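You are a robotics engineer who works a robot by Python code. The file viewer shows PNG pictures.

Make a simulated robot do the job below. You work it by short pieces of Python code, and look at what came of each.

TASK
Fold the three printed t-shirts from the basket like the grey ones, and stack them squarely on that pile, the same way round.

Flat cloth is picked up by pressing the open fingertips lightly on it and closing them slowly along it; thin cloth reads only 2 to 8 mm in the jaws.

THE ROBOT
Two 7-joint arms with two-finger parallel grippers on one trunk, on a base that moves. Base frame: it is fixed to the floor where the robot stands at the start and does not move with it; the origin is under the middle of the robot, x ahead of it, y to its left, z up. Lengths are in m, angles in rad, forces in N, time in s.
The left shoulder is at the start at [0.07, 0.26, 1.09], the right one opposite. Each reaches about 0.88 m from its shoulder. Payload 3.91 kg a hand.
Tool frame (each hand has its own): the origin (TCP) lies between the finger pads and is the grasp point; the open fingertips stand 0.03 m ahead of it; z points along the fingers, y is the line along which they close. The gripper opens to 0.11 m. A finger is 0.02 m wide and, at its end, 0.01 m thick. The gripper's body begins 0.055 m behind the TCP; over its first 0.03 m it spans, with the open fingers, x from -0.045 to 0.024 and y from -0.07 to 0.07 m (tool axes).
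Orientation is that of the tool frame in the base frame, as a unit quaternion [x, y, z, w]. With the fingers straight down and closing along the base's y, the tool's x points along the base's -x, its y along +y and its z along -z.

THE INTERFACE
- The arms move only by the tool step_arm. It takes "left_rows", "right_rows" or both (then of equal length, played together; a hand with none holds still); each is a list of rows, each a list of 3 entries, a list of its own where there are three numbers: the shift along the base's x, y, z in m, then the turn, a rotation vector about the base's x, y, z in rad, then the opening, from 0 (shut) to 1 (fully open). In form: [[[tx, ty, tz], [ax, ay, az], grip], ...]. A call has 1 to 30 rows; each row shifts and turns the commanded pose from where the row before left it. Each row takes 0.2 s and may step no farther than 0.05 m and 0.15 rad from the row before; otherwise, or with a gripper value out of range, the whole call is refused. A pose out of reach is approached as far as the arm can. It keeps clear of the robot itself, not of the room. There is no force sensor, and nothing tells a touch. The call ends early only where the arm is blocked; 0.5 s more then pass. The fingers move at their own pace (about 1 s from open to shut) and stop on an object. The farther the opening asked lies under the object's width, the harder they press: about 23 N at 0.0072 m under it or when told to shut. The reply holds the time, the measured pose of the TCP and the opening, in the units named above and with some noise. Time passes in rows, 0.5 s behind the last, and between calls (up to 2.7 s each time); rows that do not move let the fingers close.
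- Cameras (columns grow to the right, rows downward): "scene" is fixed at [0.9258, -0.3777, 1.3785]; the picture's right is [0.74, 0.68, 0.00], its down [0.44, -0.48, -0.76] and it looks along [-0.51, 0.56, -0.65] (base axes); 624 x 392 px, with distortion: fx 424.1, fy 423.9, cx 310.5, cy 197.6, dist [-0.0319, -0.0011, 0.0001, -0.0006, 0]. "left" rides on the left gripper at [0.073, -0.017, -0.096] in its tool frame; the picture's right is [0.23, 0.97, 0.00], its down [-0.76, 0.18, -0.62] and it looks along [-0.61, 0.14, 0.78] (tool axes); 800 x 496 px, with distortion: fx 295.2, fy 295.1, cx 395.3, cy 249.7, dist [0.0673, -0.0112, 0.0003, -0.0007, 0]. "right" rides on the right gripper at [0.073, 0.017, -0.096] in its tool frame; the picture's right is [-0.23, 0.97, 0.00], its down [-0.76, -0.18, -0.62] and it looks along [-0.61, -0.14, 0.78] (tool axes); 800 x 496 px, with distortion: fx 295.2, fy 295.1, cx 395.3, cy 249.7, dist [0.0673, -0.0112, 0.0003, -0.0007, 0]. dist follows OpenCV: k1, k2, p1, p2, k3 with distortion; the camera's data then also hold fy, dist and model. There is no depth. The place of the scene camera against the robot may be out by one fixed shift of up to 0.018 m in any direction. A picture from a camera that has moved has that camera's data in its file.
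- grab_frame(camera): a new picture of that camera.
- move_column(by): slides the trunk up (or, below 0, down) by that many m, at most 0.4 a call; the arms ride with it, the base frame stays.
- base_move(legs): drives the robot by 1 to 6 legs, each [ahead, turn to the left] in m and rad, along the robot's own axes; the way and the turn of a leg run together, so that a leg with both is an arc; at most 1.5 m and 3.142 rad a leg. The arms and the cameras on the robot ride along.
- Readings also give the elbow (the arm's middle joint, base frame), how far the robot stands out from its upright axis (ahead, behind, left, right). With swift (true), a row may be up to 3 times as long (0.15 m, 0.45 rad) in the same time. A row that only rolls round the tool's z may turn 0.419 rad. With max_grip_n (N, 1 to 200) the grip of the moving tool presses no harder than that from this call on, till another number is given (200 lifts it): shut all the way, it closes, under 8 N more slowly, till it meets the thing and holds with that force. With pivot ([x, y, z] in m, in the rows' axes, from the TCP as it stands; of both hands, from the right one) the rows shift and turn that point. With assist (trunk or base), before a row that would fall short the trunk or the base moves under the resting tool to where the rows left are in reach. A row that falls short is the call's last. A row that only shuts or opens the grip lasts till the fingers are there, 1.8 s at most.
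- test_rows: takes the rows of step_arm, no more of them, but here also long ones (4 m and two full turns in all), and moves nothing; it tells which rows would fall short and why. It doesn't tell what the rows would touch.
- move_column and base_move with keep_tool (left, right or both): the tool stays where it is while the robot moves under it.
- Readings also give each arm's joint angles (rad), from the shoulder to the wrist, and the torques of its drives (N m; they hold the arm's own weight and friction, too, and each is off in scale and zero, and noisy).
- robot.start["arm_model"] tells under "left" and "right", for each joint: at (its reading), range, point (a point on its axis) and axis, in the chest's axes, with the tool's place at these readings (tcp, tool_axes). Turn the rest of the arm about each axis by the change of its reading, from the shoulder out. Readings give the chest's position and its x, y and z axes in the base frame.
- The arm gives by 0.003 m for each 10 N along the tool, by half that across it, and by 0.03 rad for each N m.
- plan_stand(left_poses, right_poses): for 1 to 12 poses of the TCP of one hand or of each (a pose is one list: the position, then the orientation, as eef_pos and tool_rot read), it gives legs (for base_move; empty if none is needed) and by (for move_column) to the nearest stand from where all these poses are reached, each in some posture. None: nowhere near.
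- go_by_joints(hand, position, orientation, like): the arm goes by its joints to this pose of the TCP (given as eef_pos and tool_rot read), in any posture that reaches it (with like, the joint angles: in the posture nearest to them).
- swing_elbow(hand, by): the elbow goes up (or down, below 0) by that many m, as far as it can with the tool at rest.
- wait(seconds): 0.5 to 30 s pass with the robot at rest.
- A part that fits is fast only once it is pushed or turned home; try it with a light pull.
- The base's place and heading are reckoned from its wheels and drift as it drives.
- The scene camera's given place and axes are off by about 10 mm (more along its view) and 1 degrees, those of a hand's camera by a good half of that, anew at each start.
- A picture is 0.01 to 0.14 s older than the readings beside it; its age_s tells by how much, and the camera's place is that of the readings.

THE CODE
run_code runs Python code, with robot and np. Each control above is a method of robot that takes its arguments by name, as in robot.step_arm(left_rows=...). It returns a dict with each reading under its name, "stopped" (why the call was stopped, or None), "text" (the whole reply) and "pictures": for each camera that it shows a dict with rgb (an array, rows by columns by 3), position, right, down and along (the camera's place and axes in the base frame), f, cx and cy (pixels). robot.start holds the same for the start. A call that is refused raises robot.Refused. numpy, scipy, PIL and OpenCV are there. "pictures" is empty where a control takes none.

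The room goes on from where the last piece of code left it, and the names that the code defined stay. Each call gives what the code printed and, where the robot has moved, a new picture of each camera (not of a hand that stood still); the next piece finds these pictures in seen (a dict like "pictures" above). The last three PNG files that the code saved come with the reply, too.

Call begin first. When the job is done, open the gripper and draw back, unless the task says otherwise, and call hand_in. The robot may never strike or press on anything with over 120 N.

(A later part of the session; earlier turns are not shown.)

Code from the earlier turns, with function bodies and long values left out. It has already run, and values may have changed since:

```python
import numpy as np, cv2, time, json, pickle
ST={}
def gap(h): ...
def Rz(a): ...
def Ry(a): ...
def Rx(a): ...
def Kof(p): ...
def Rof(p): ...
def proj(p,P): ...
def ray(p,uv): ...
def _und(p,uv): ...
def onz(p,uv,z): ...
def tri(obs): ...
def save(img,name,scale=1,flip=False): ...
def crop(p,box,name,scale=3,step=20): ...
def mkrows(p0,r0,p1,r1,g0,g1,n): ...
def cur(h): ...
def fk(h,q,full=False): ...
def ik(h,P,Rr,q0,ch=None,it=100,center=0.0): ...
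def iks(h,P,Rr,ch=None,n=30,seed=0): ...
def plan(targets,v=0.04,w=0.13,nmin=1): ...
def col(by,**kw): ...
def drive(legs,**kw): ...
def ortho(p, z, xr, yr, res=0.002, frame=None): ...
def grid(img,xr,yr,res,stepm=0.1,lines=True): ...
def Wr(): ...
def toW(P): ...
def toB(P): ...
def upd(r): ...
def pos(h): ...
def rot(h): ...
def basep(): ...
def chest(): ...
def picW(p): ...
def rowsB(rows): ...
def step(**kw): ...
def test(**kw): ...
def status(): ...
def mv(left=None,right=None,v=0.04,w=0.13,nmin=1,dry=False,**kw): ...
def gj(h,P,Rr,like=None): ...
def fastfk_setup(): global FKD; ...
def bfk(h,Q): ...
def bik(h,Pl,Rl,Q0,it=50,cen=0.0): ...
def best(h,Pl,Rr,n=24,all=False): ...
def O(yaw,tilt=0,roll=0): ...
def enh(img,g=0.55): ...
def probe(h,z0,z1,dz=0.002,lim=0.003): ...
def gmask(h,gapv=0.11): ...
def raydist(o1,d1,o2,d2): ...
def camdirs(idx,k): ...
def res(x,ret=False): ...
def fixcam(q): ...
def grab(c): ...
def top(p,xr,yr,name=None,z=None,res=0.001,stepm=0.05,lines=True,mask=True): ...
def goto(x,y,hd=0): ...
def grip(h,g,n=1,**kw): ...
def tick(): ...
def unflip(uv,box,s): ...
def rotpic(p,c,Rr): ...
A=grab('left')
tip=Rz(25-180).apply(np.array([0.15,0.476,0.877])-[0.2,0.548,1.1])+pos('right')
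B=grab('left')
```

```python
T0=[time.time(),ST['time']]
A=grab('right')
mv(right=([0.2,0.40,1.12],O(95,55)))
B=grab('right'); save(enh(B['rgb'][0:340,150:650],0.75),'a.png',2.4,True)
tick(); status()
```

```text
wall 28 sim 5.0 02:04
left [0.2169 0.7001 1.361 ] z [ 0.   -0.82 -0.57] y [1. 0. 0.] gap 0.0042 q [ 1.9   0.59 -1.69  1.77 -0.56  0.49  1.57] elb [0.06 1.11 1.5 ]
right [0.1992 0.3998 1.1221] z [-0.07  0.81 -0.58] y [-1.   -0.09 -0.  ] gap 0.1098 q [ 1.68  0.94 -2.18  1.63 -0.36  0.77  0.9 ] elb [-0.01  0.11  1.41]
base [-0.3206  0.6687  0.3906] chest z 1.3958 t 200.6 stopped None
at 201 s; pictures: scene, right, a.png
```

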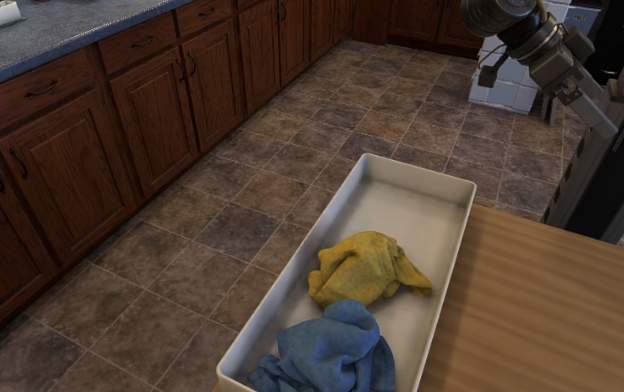

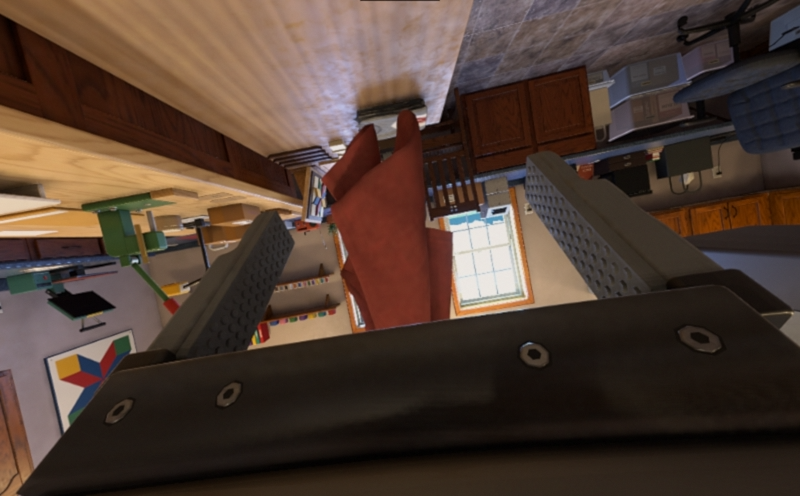

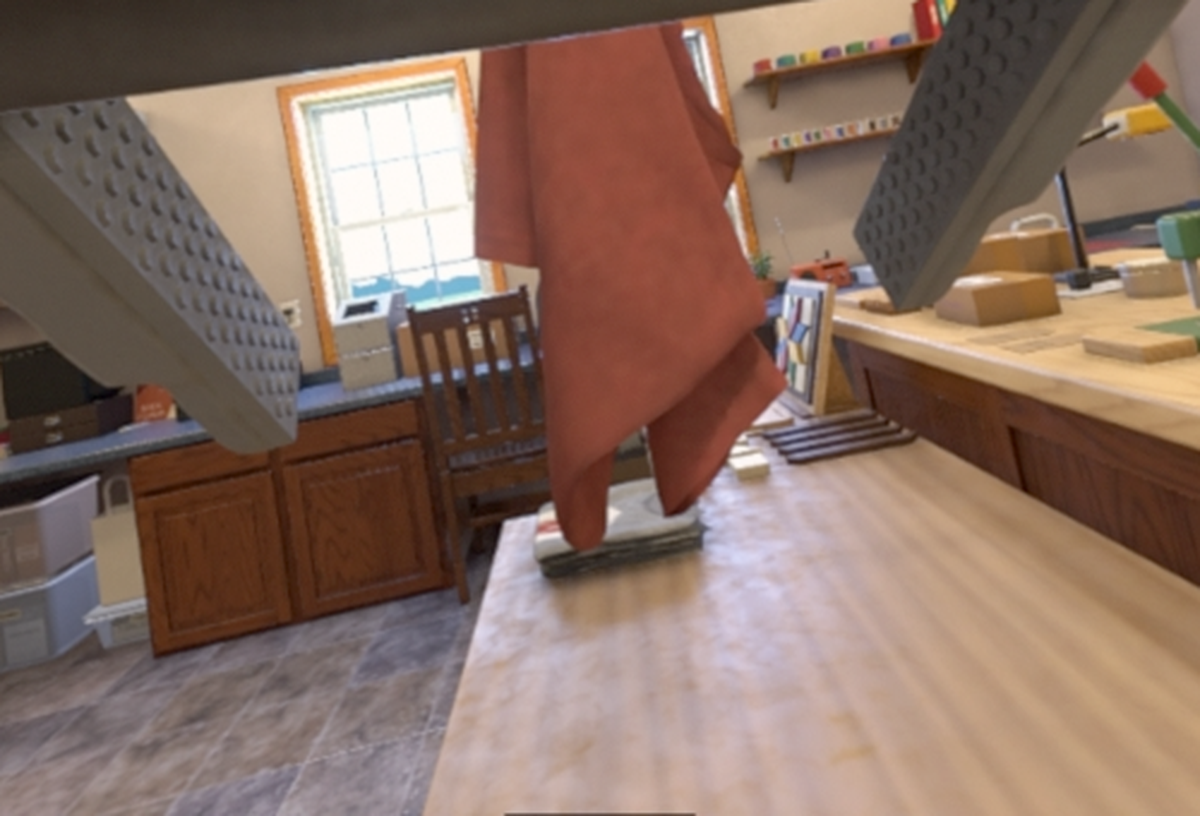

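```python
T0=[time.time(),ST['time']]
mv(left=([0.16,0.70,1.36],O(-125,45)),right=([0.30,0.46,1.08],O(115,48)))
upd(robot.wait(seconds=0.5))
C=grab('right'); save(enh(C['rgb'][0:340,150:650],0.75),'a.png',2.4,True)
tick(); status()
```

```text
wall 20 sim 3.8 02:05
left [0.1599 0.7013 1.3622] z [-0.4  -0.58 -0.71] y [ 0.82 -0.57  0.  ] gap 0.0042 q [ 2.05  0.4  -1.84  1.63 -0.71  0.99  1.1 ] elb [0.07 1.05 1.56]
right [0.3005 0.4597 1.0791] z [-0.31  0.67 -0.67] y [-0.91 -0.42 -0.  ] gap 0.1098 q [ 1.58  0.39 -2.34  0.9  -0.38  1.23  0.68] elb [0.11 0.29 1.38]
base [-0.3205  0.6688  0.3906] chest z 1.3952 t 204.4 stopped None
at 205 s; pictures: scene, right, left, a.png
```

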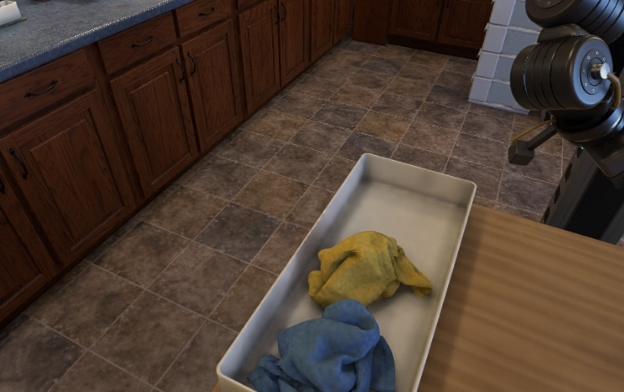

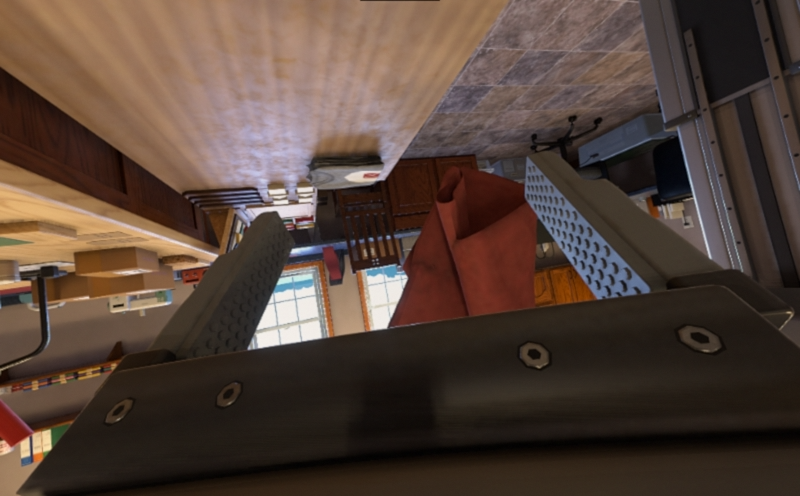

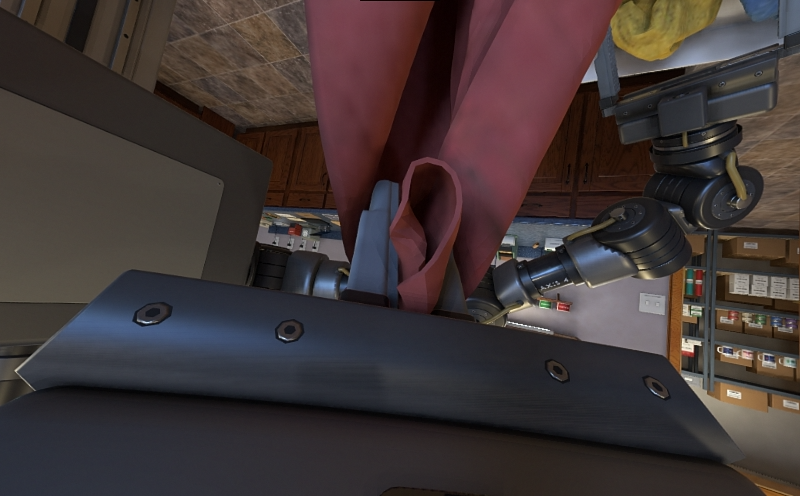

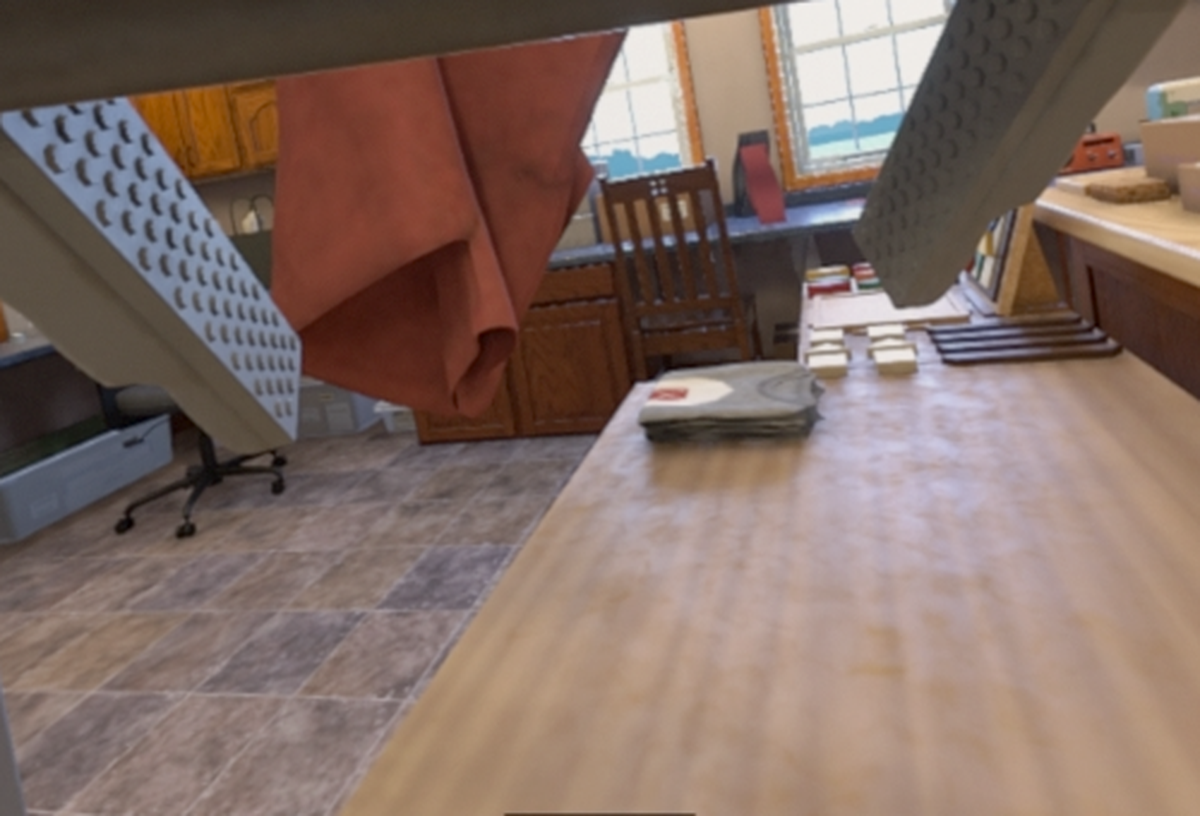

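```python
T0=[time.time(),ST['time']]
mv(right=([0.22,0.46,1.04],O(100,48)))
D_=grab('right'); crop(enh(D_['rgb'],0.7),(300,60,600,330),'a.png',3.5); crop(enh(C['rgb'],0.7),(300,60,600,330),'b.png',3.5)
tick(); status()
```

```text
wall 20 sim 4.1 02:06
left [0.1586 0.7007 1.3616] z [-0.4  -0.58 -0.71] y [ 0.82 -0.57  0.  ] gap 0.0042 q [ 2.06  0.4  -1.86  1.63 -0.69  0.99  1.12] elb [0.07 1.05 1.56]
right [0.2207 0.4594 1.0398] z [-0.13  0.73 -0.67] y [-0.99 -0.17  0.  ] gap 0.1098 q [ 1.56  0.7  -2.22  1.48 -0.32  0.68  0.87] elb [0.06 0.18 1.37]
base [-0.3205  0.6688  0.3906] chest z 1.3947 t 208.5 stopped None
at 209 s; pictures: scene, right, a.png, b.png
```

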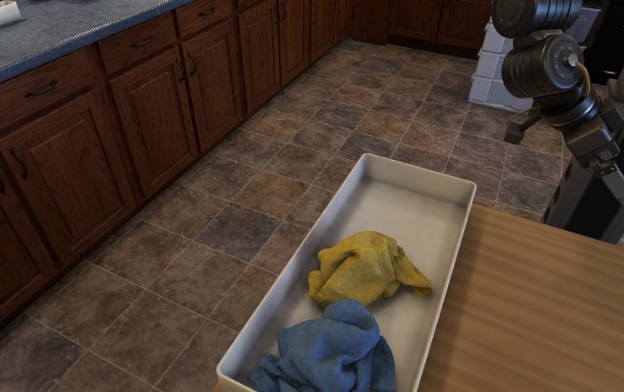

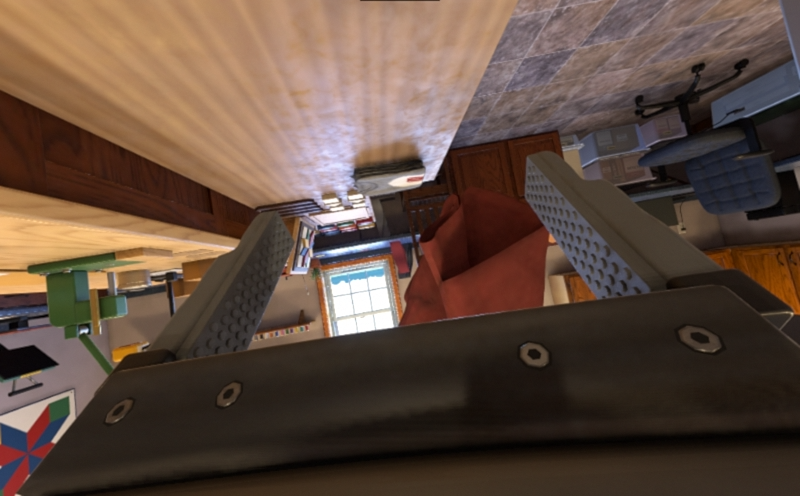

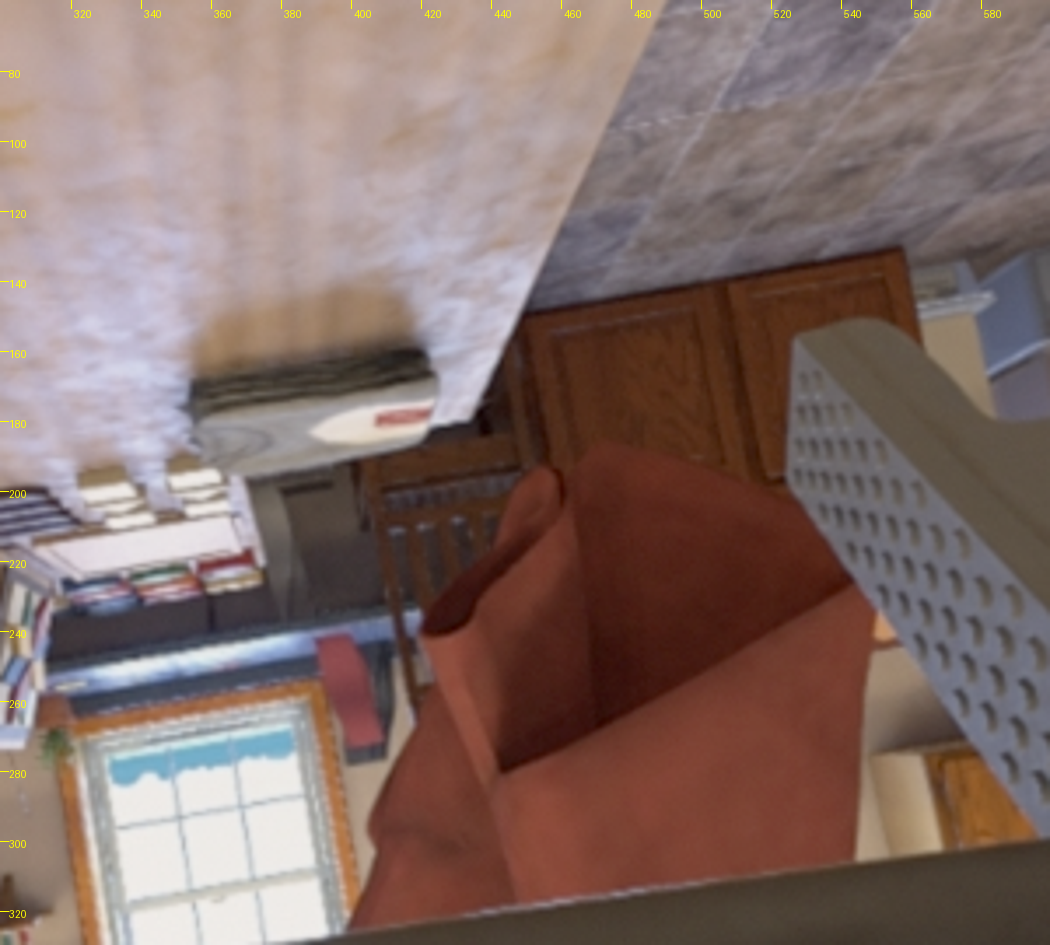

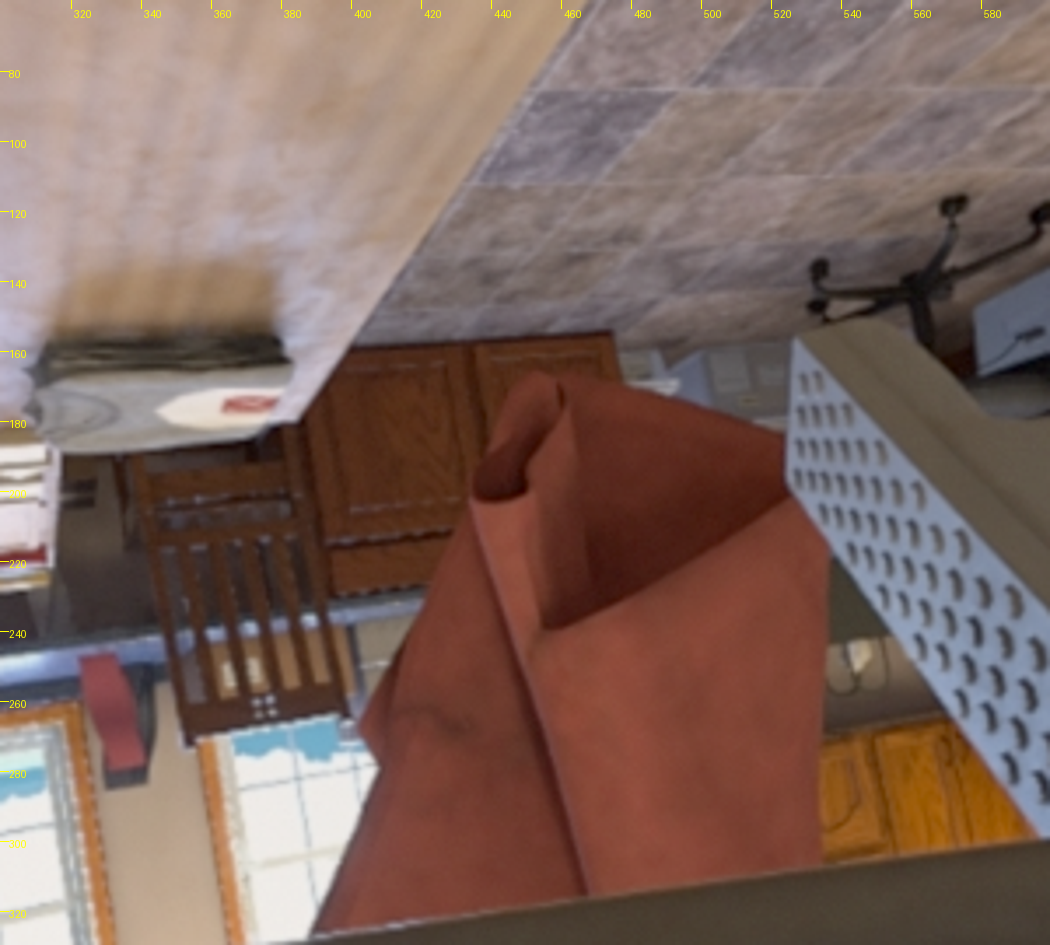

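```python
for n,a,b in [('sleeve near',(427,241),(441,202)),('sleeve far',(455,193),(454,167)),('armpit',(442,280),(455,240)),('seam',(406,297),(408,262)),('bottom2',(470,187),(465,168))]:
    print(n,tri([(D_,a),(C,b)]))
for n,P in []: pass
```

```text
sleeve near (array([0.1856, 0.643 , 1.0243]), [0.0019, 0.0019])
sleeve far (array([0.1374, 0.6846, 0.9711]), [0.0018, 0.0018])
armpit (array([0.1773, 0.644 , 1.0671]), [0.0004, 0.0004])
seam (array([0.2144, 0.7078, 1.082 ]), [0.0015, 0.0015])
bottom2 (array([0.1138, 0.6984, 0.9664]), [0.0008, 0.0008])
at 209 s; pictures: none, as the robot has not moved
```

```python
T0=[time.time(),ST['time']]
mv(right=([0.25,0.42,1.2],O(100,62)))
A=grab('right'); save(enh(A['rgb'][60:340,280:580],0.7),'a.png',3.3,True)
mv(left=([0.16,0.70,1.36],O(-170,15)))
upd(robot.wait(seconds=0.5))
B=grab('right'); save(enh(B['rgb'][60:340,280:580],0.7),'b.png',3.3,True)
tick(); status()
```

```text
wall 33 sim 6.8 02:07
left [0.1594 0.7008 1.3602] z [-0.25 -0.06 -0.97] y [ 0.18 -0.98  0.01] gap 0.0042 q [ 2.44 -0.03 -2.3   1.54 -0.7   1.13  0.3 ] elb [0.01 0.89 1.67]
right [0.2481 0.4181 1.1991] z [-0.15  0.87 -0.47] y [-0.99 -0.17 -0.  ] gap 0.1098 q [ 1.71  0.84 -2.06  1.43 -0.41  1.04  0.94] elb [0.02 0.14 1.42]
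base [-0.3206  0.6688  0.3906] chest z 1.3947 t 215.3 stopped None
at 215 s; pictures: scene, right, left, a.png, b.png
```

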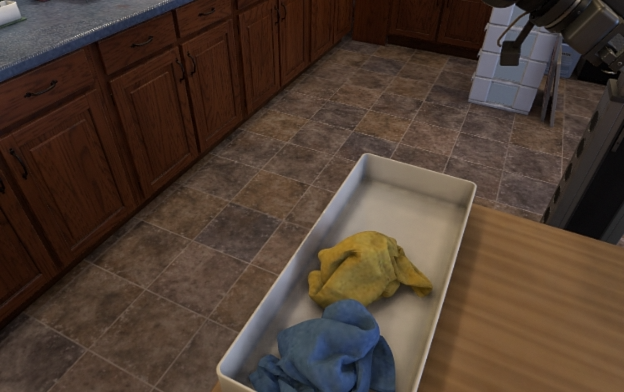

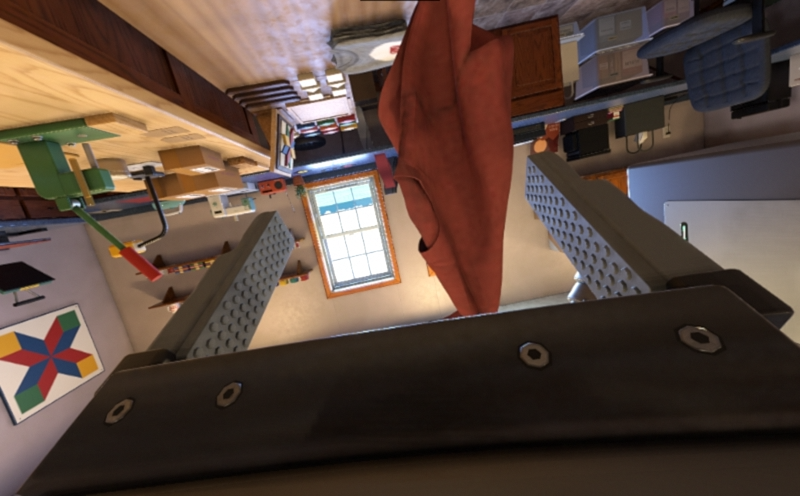

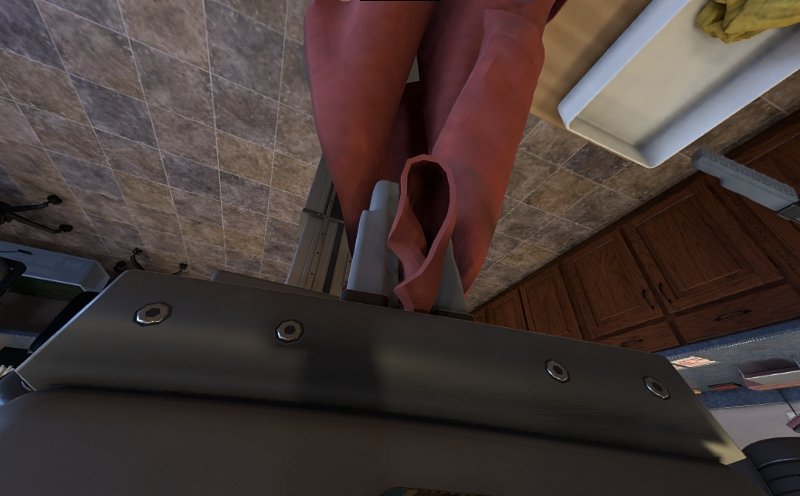

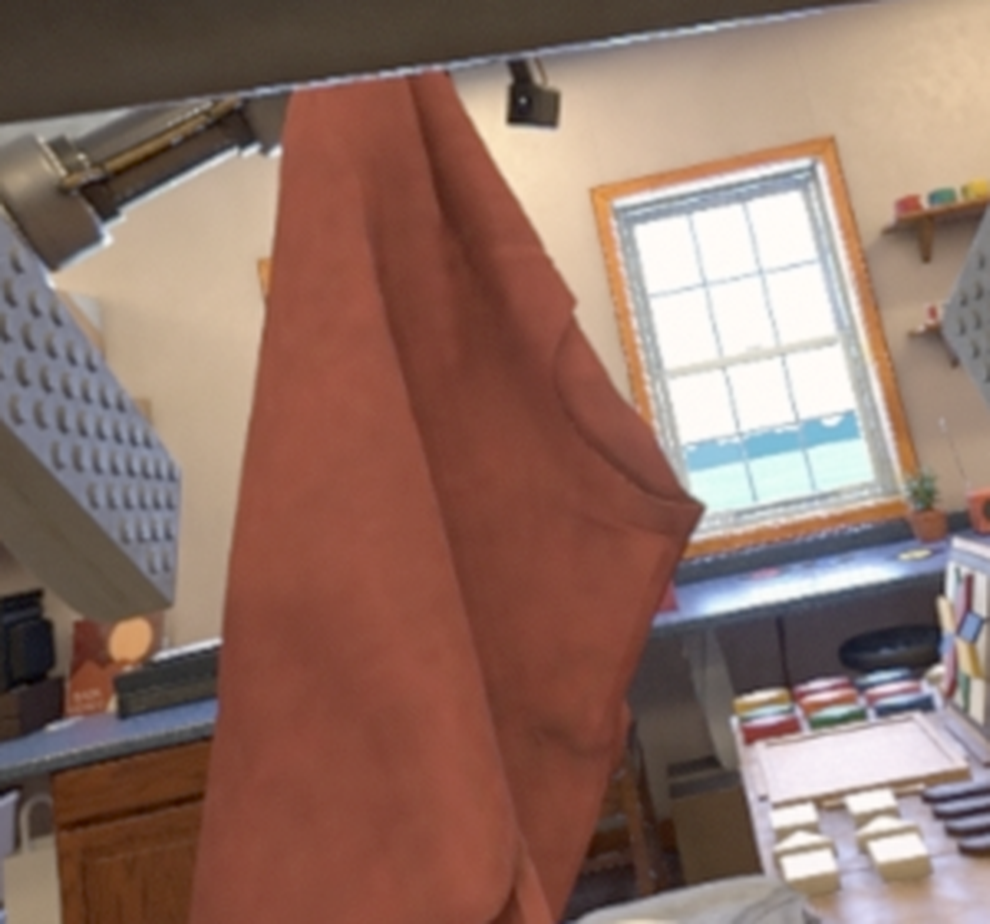

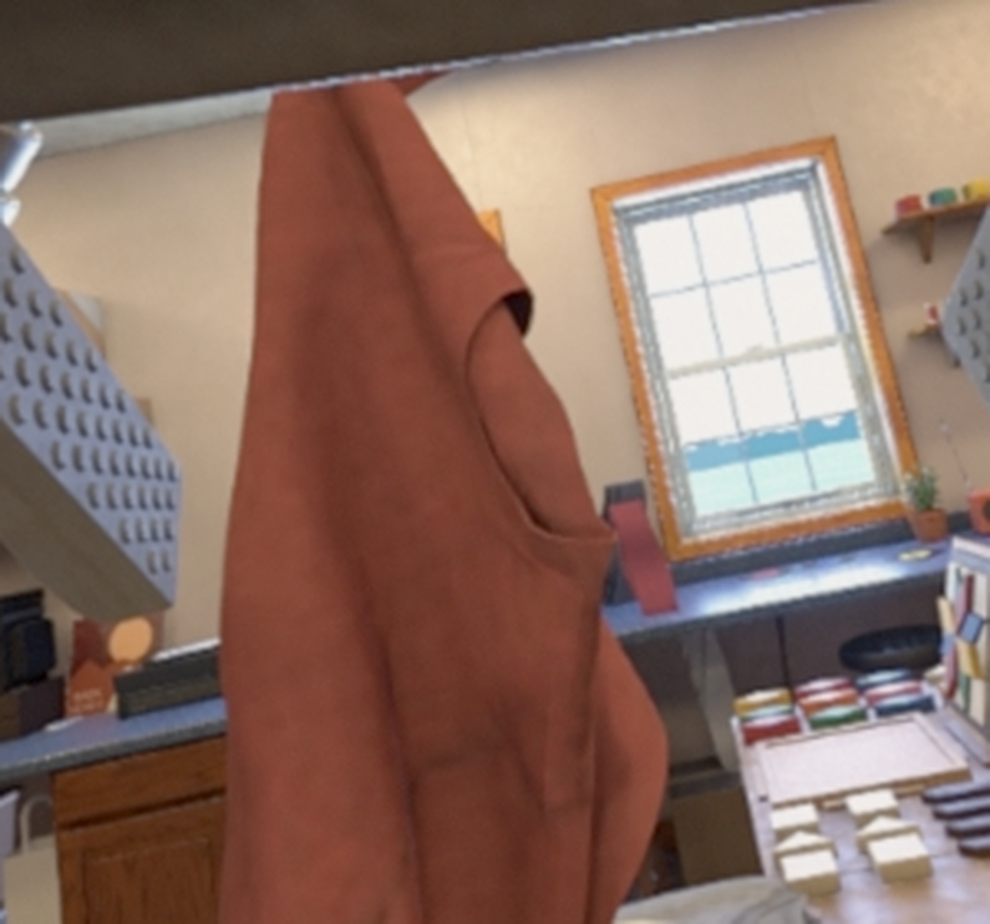

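```python
T0=[time.time(),ST['time']]
mv(right=([0.28,0.47,1.08],O(112,48)))
C=grab('right')
mv(right=([0.20,0.47,1.06],O(95,48)))
D_=grab('right'); crop(enh(D_['rgb'],0.7),(300,60,600,330),'a.png',3.5); crop(enh(C['rgb'],0.7),(300,60,600,330),'b.png',3.5)
tick(); status()
```

```text
wall 25 sim 3.9 02:07
left [0.1599 0.7012 1.36  ] z [-0.25 -0.05 -0.97] y [ 0.18 -0.98  0.01] gap 0.0042 q [ 2.44 -0.03 -2.33  1.55 -0.65  1.14  0.32] elb [0.01 0.9  1.67]
right [0.1993 0.471  1.0605] z [-0.07  0.74 -0.67] y [-1.   -0.09 -0.  ] gap 0.1098 q [ 1.58  0.78 -2.17  1.66 -0.33  0.52  0.95] elb [0.04 0.16 1.38]
base [-0.3205  0.6688  0.3906] chest z 1.3952 t 219.2 stopped None
at 219 s; pictures: scene, right, a.png, b.png
```

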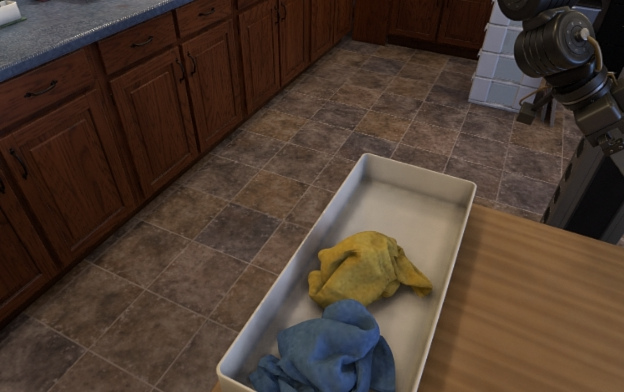

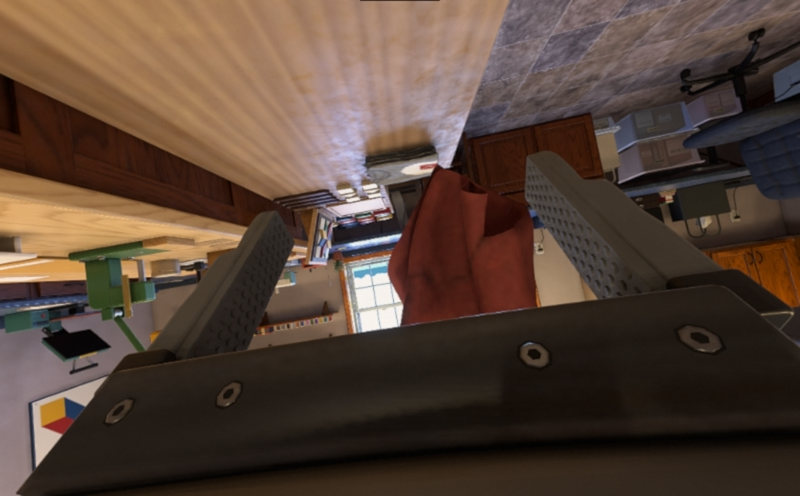

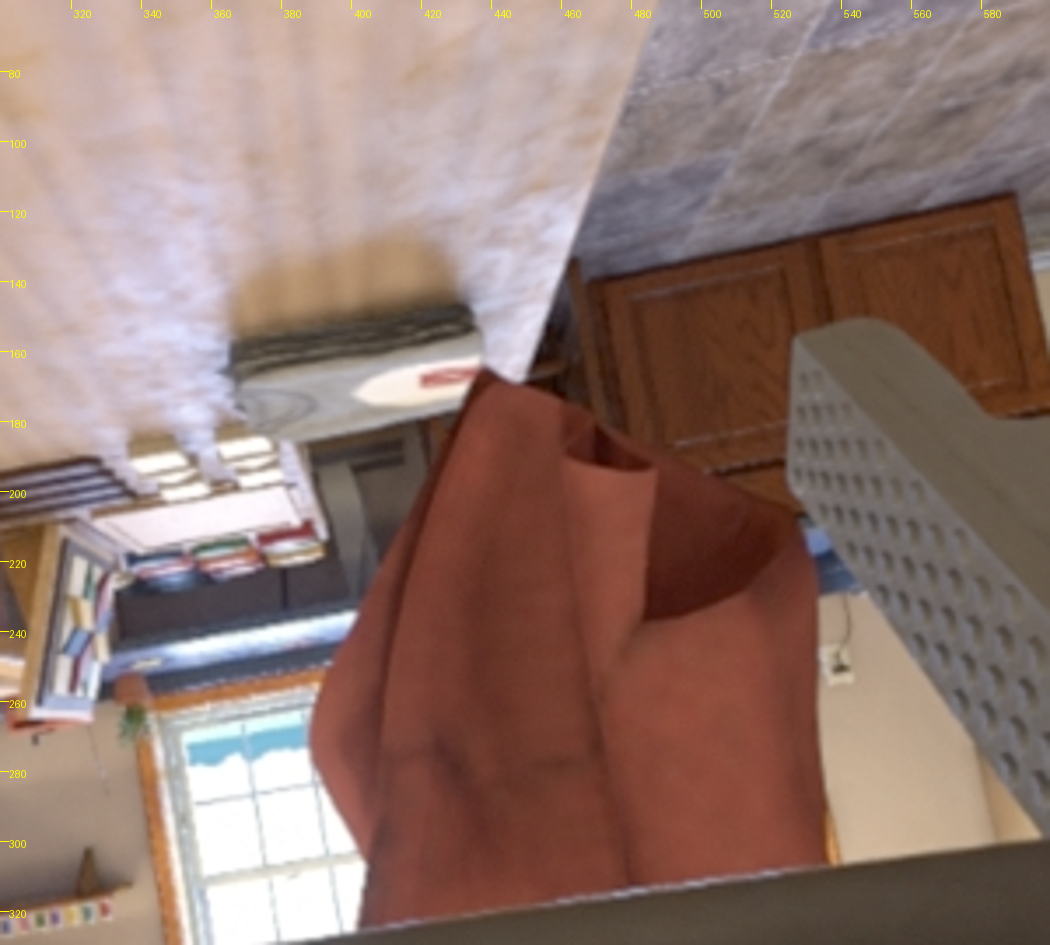

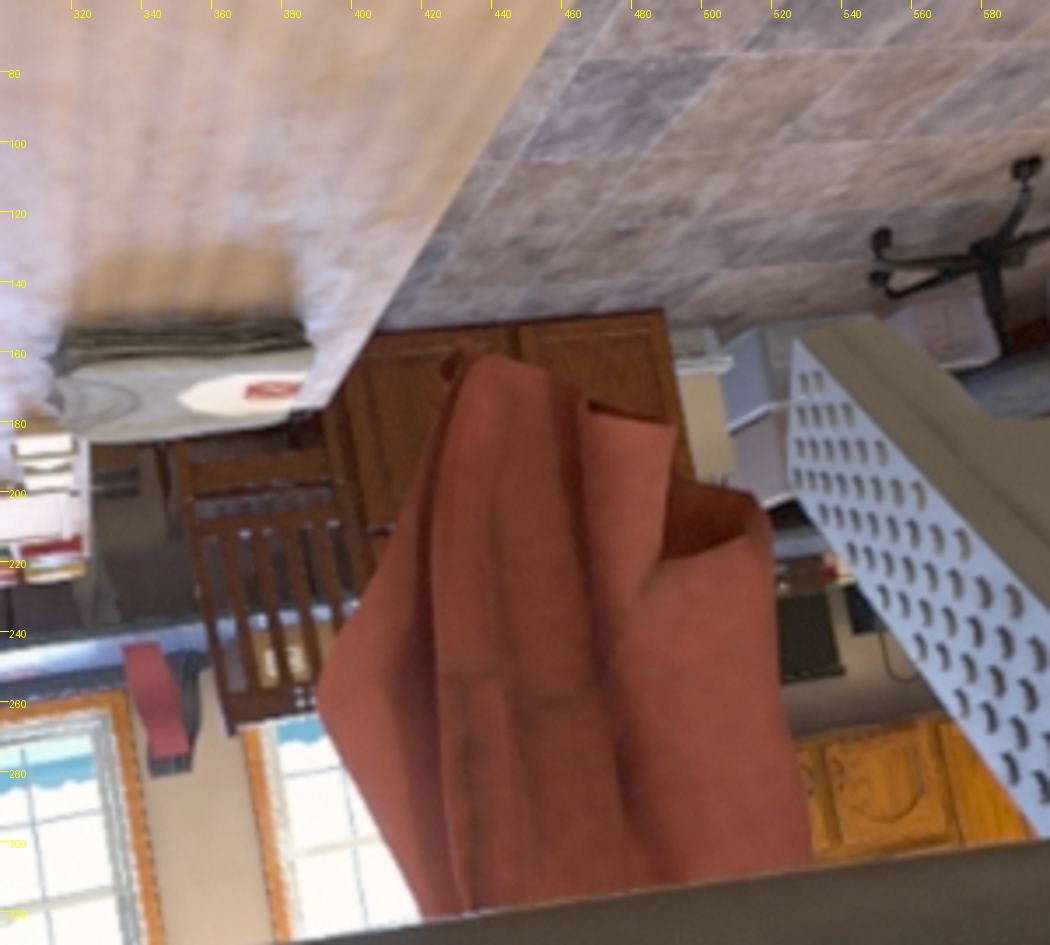

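```python
for n,a,b in [('tip',(438,166),(437,162)),('seam top',(409,276),(425,254)),('seam mid',(468,277),(468,258)),('under',(486,193),(492,181)),('armpit',(483,237),(488,219)),('bulge',(388,268),(391,260))]:
    print(n,tri([(D_,a),(C,b)]))
```

```text
tip (array([0.1427, 0.7175, 0.9555]), [0.0015, 0.0015])
seam top (array([0.2006, 0.6635, 1.0787]), [0.001, 0.001])
seam mid (array([0.1368, 0.6922, 1.0914]), [0.0015, 0.0015])
under (array([0.11  , 0.6537, 1.0098]), [0.0013, 0.0013])
armpit (array([0.1198, 0.6601, 1.0518]), [0.0018, 0.0018])
bulge (array([0.2261, 0.725 , 1.0714]), [0.0044, 0.0044])
at 219 s; pictures: none, as the robot has not moved
```

```python
T0=[time.time(),ST['time']]
mv(left=([0.18,0.76,1.36],O(-250,0)),right=([0.25,0.52,1.06],O(105,48)),w=0.12)
upd(robot.wait(seconds=0.8))
C=grab('right')
mv(right=([0.17,0.52,1.05],O(92,48)))
D_=grab('right'); crop(enh(D_['rgb'],0.7),(300,60,600,330),'a.png',3.5); crop(enh(C['rgb'],0.7),(300,60,600,330),'b.png',3.5)
tick(); status()
```

```text
wall 56 sim 8.0 02:09
left [0.1804 0.7589 1.3595] z [-0.   -0.01 -1.  ] y [-0.94 -0.35  0.01] gap 0.0041 q [ 2.48  0.1  -2.26  1.71 -0.87  0.82 -1.2 ] elb [-0.    0.94  1.68]
right [0.1688 0.5208 1.0519] z [-0.02  0.74 -0.67] y [-1.   -0.03  0.  ] gap 0.1098 q [ 1.52  0.75 -2.11  1.81 -0.31  0.3   1.04] elb [0.04 0.17 1.36]
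base [-0.3205  0.6688  0.3906] chest z 1.3951 t 227.2 stopped None
at 227 s; pictures: scene, right, left, a.png, b.png
```

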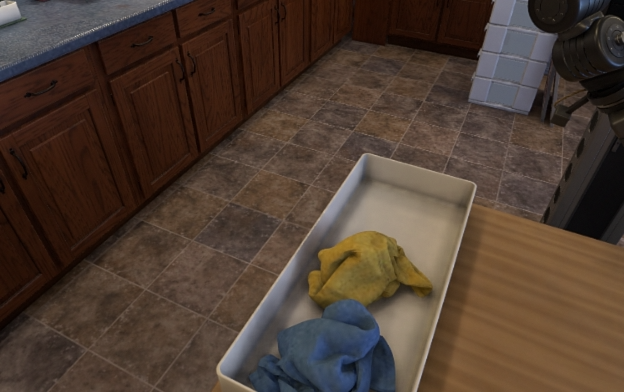

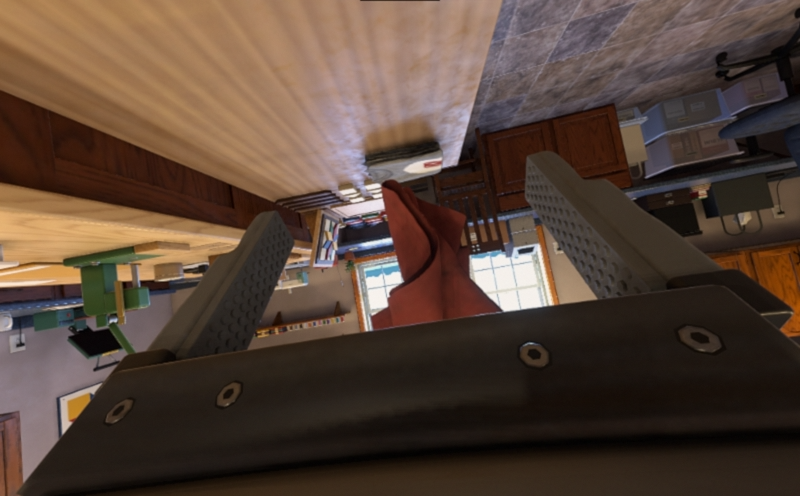

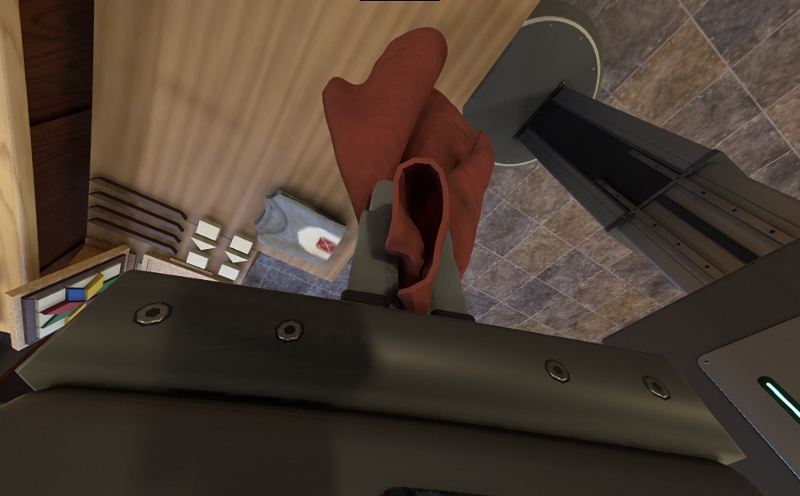

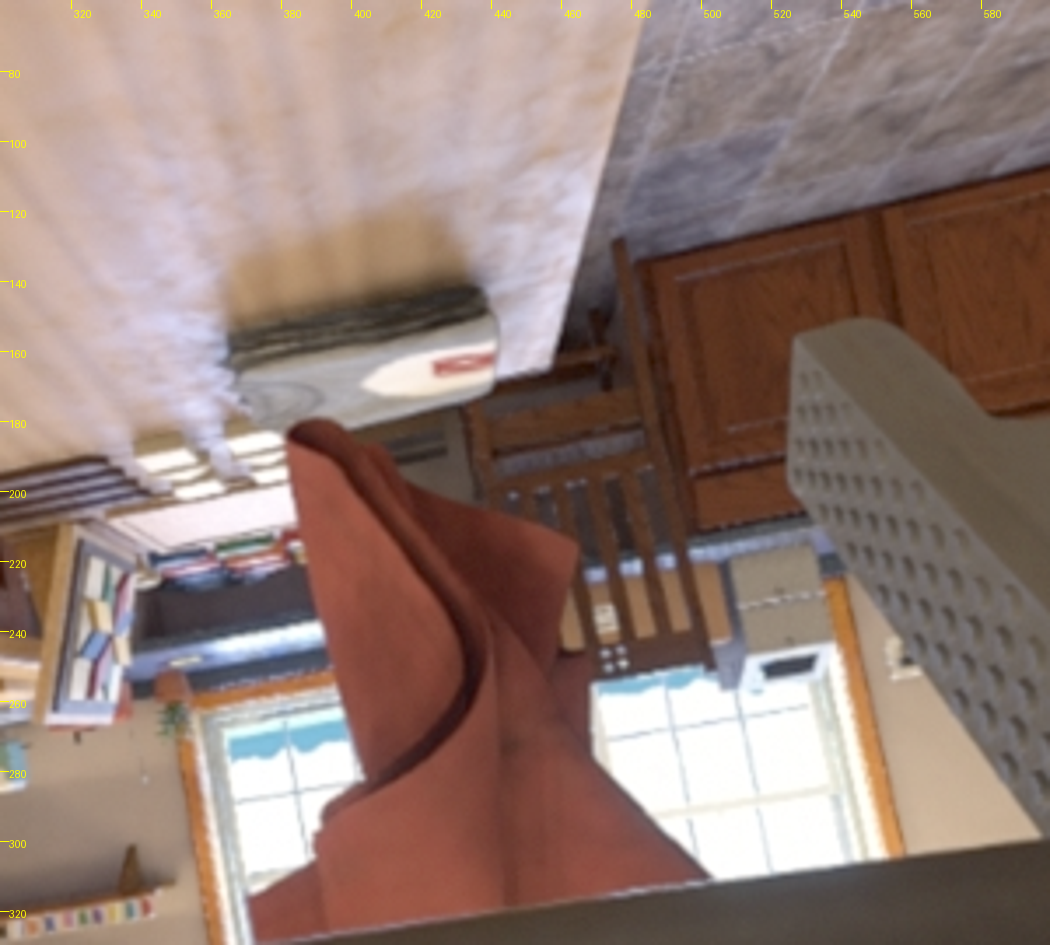

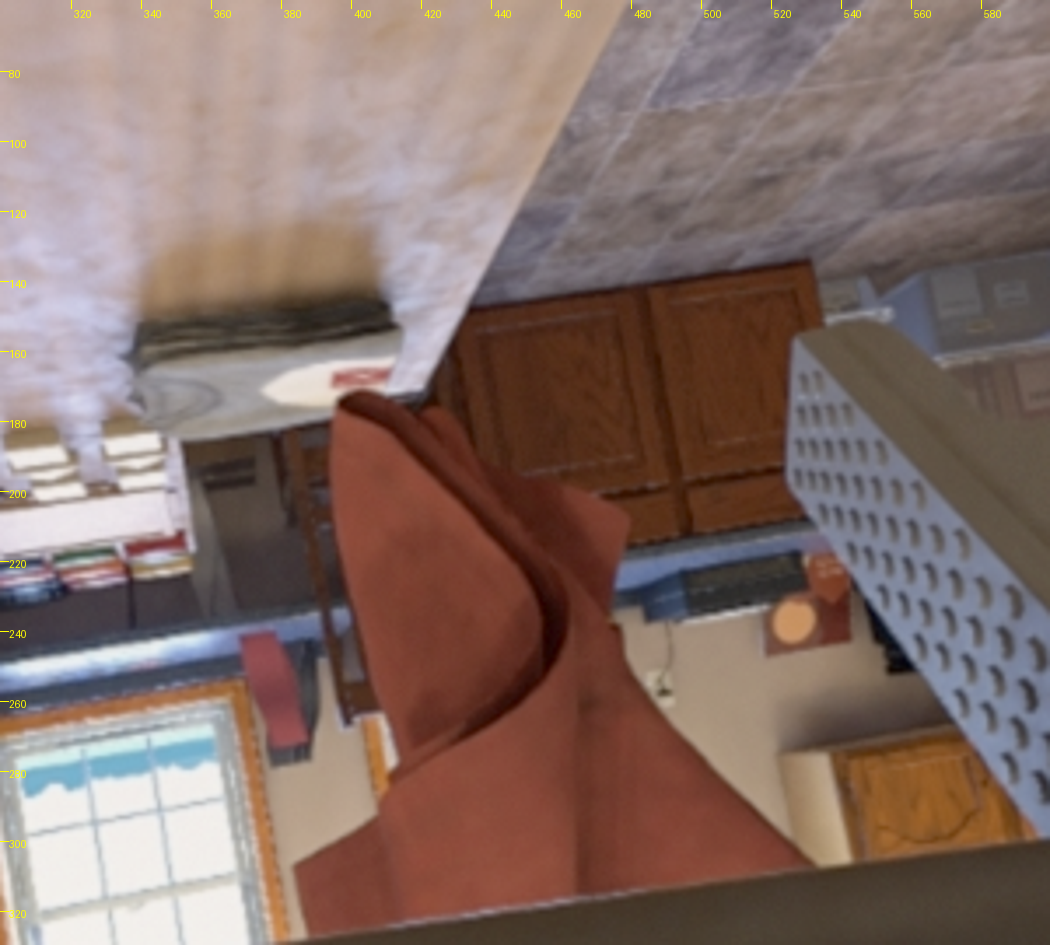

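```python
for n,a,b in [('hem tip',(390,180),(402,172)),('sleeve tip',(409,188),(424,176)),('under',(464,215),(479,207)),('seam',(446,271),(467,260)),('hem edge',(439,242),(461,234)),('hem2',(405,285),(420,278)),('hemcorner2',(371,317),(384,307))]:
    print(n,tri([(D_,a),(C,b)]))
for P in [(0.1427,0.7175,0.9555),(0.2006,0.6635,1.0787),(0.11,0.6537,1.0098),(0.2261,0.725,1.0714)]:
    Q=Rz(-80).apply(np.array(P)-[0.16,0.70,1.36])+[0.18,0.76,1.36]; print(Q,proj(D_,Q))
```

```text
hem tip (array([0.1924, 0.8026, 0.9369]), [0.0004, 0.0004])
sleeve tip (array([0.1684, 0.78  , 0.9566]), [0.0022, 0.0022])
under (array([0.1087, 0.7665, 1.0088]), [0.0001, 0.0001])
seam (array([0.1424, 0.7523, 1.0718]), [0.001, 0.001])
hem edge (array([0.1442, 0.7503, 1.0385]), [0.0021, 0.0021])
hem2 (array([0.1961, 0.7918, 1.0832]), [0.0025, 0.0025])
hemcorner2 (array([0.249 , 0.7977, 1.1149]), [0.0001, 0.0001])
[0.1942 0.7801 0.9555] [[388.7106 189.5493]]
[0.1511 0.7137 1.0787] [[440.7653 280.8463]]
[0.1257 0.8012 1.0098] [[448.4329 222.7383]]
[0.2161 0.6992 1.0714] [[375.4231 285.2542]]
at 227 s; pictures: none, as the robot has not moved
```

```python
T0=[time.time(),ST['time']]
mv(left=([0.22,0.62,1.30],O(-160,10)),right=([0.12,0.30,1.28],O(80,0)),w=0.12,v=0.04)
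col(-0.22)
status()
mv(left=([0.24,0.72,1.0],O(-150,15)),v=0.03)
mv(left=([0.25,0.98,0.80],O(-140,15)),v=0.03)
mv(right=([0.22,0.50,1.12],O(95,0)))
A=grab('right'); top(A,(-0.05,0.65),(0.3,1.15),'a.png')
tick(); status()
```

```text
left [0.2196 0.6202 1.0802] z [-0.16 -0.07 -0.99] y [ 0.34 -0.94  0.01] gap 0.0041 q [ 2.11 -0.25 -2.09  1.05 -1.23  0.95  0.08] elb [0.06 0.81 1.35]
right [0.1182 0.3    1.0618] z [ 0.  0. -1.] y [-0.98  0.17 -0.  ] gap 0.1098 q [ 2.4   0.87 -2.24  2.1  -1.32  0.44  1.3 ] elb [-0.06  0.13  1.36]
base [-0.3206  0.6687  0.3906] chest z 1.179 t 236.5 stopped None
wall 133 sim 16.8 02:12
left [0.2521 0.9787 0.7992] z [-0.19 -0.16 -0.97] y [ 0.64 -0.76  0.  ] gap 0.0042 q [ 1.62  0.49 -2.22  1.18 -1.02  0.52 -0.13] elb [0.09 1.09 1.17]
right [0.2198 0.5008 1.1209] z [-0. -0. -1.] y [-1.   -0.09  0.  ] gap 0.1098 q [ 2.29  0.28 -2.09  1.6  -1.26  0.67  1.16] elb [0.04 0.33 1.41]
base [-0.3206  0.6688  0.3906] chest z 1.1743 t 244.0 stopped None
at 244 s; pictures: scene, right, left, a.png
```

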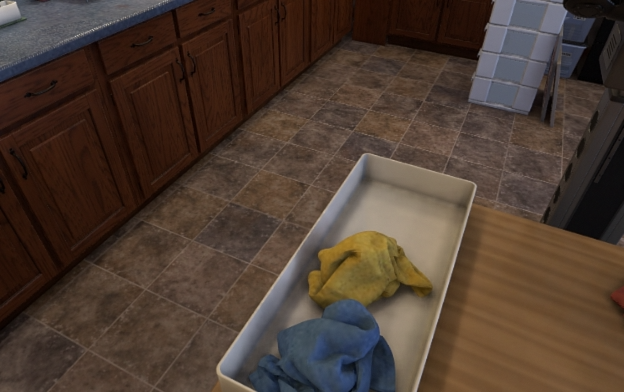

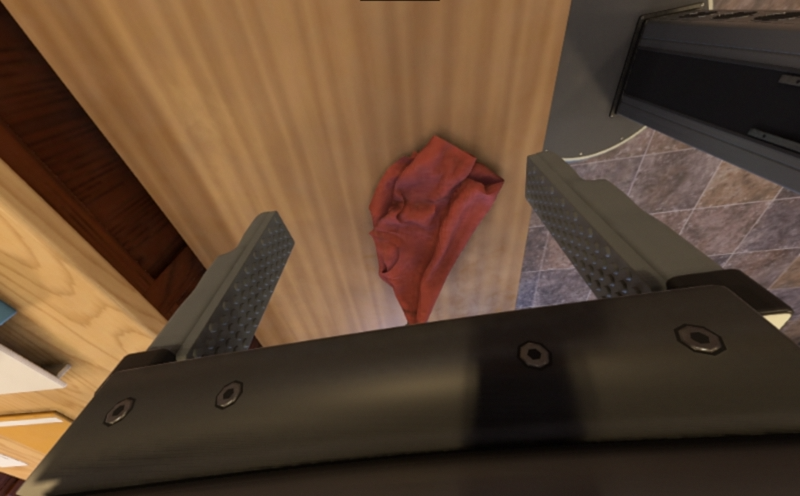

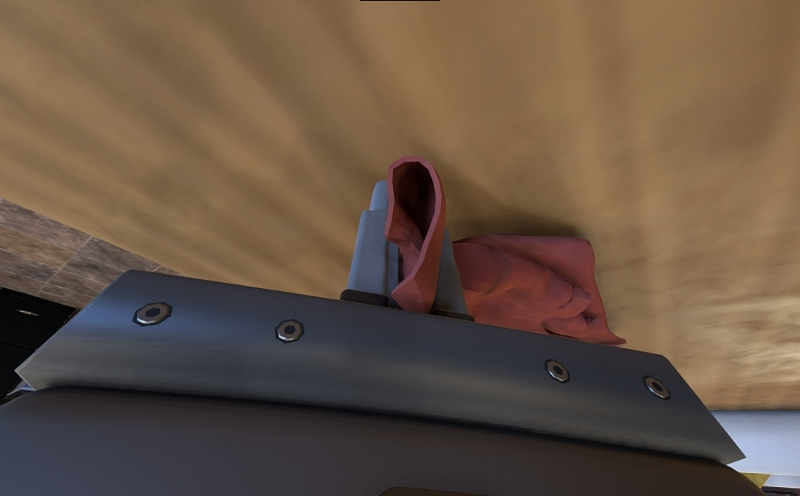

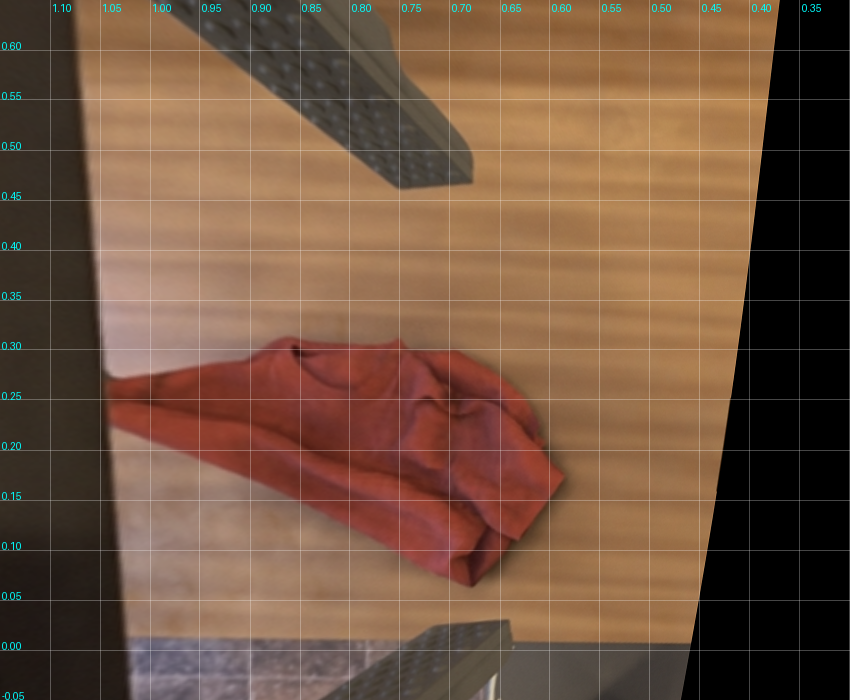

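```python
T0=[time.time(),ST['time']]
mv(right=([0.19,0.54,0.90],O(100,0)))
A=grab('right')
mv(right=([0.15,0.56,0.86],O(70,0)))
B=grab('right')
top(A,(0.03,0.35),(0.5,0.85),'a.png',z=0.755,res=0.0004,stepm=0.02,lines=False);top(B,(0.03,0.35),(0.5,0.85),'b.png',z=0.755,res=0.0004,stepm=0.02,lines=False)
tick(); status()
```

```text
wall 32 sim 3.7 02:13
left [0.2524 0.979  0.7986] z [-0.19 -0.17 -0.97] y [ 0.64 -0.77  0.  ] gap 0.0042 q [ 1.61  0.48 -2.22  1.18 -1.02  0.52 -0.13] elb [0.09 1.08 1.17]
right [0.1533 0.5622 0.8586] z [ 0.   -0.01 -1.  ] y [-0.94  0.34 -0.  ] gap 0.1098 q [ 1.78  0.2  -2.09  1.86 -1.06  0.06  1.98] elb [0.13 0.36 1.24]
base [-0.3205  0.6688  0.3906] chest z 1.1779 t 247.7 stopped None
at 248 s; pictures: scene, right, a.png, b.png
```

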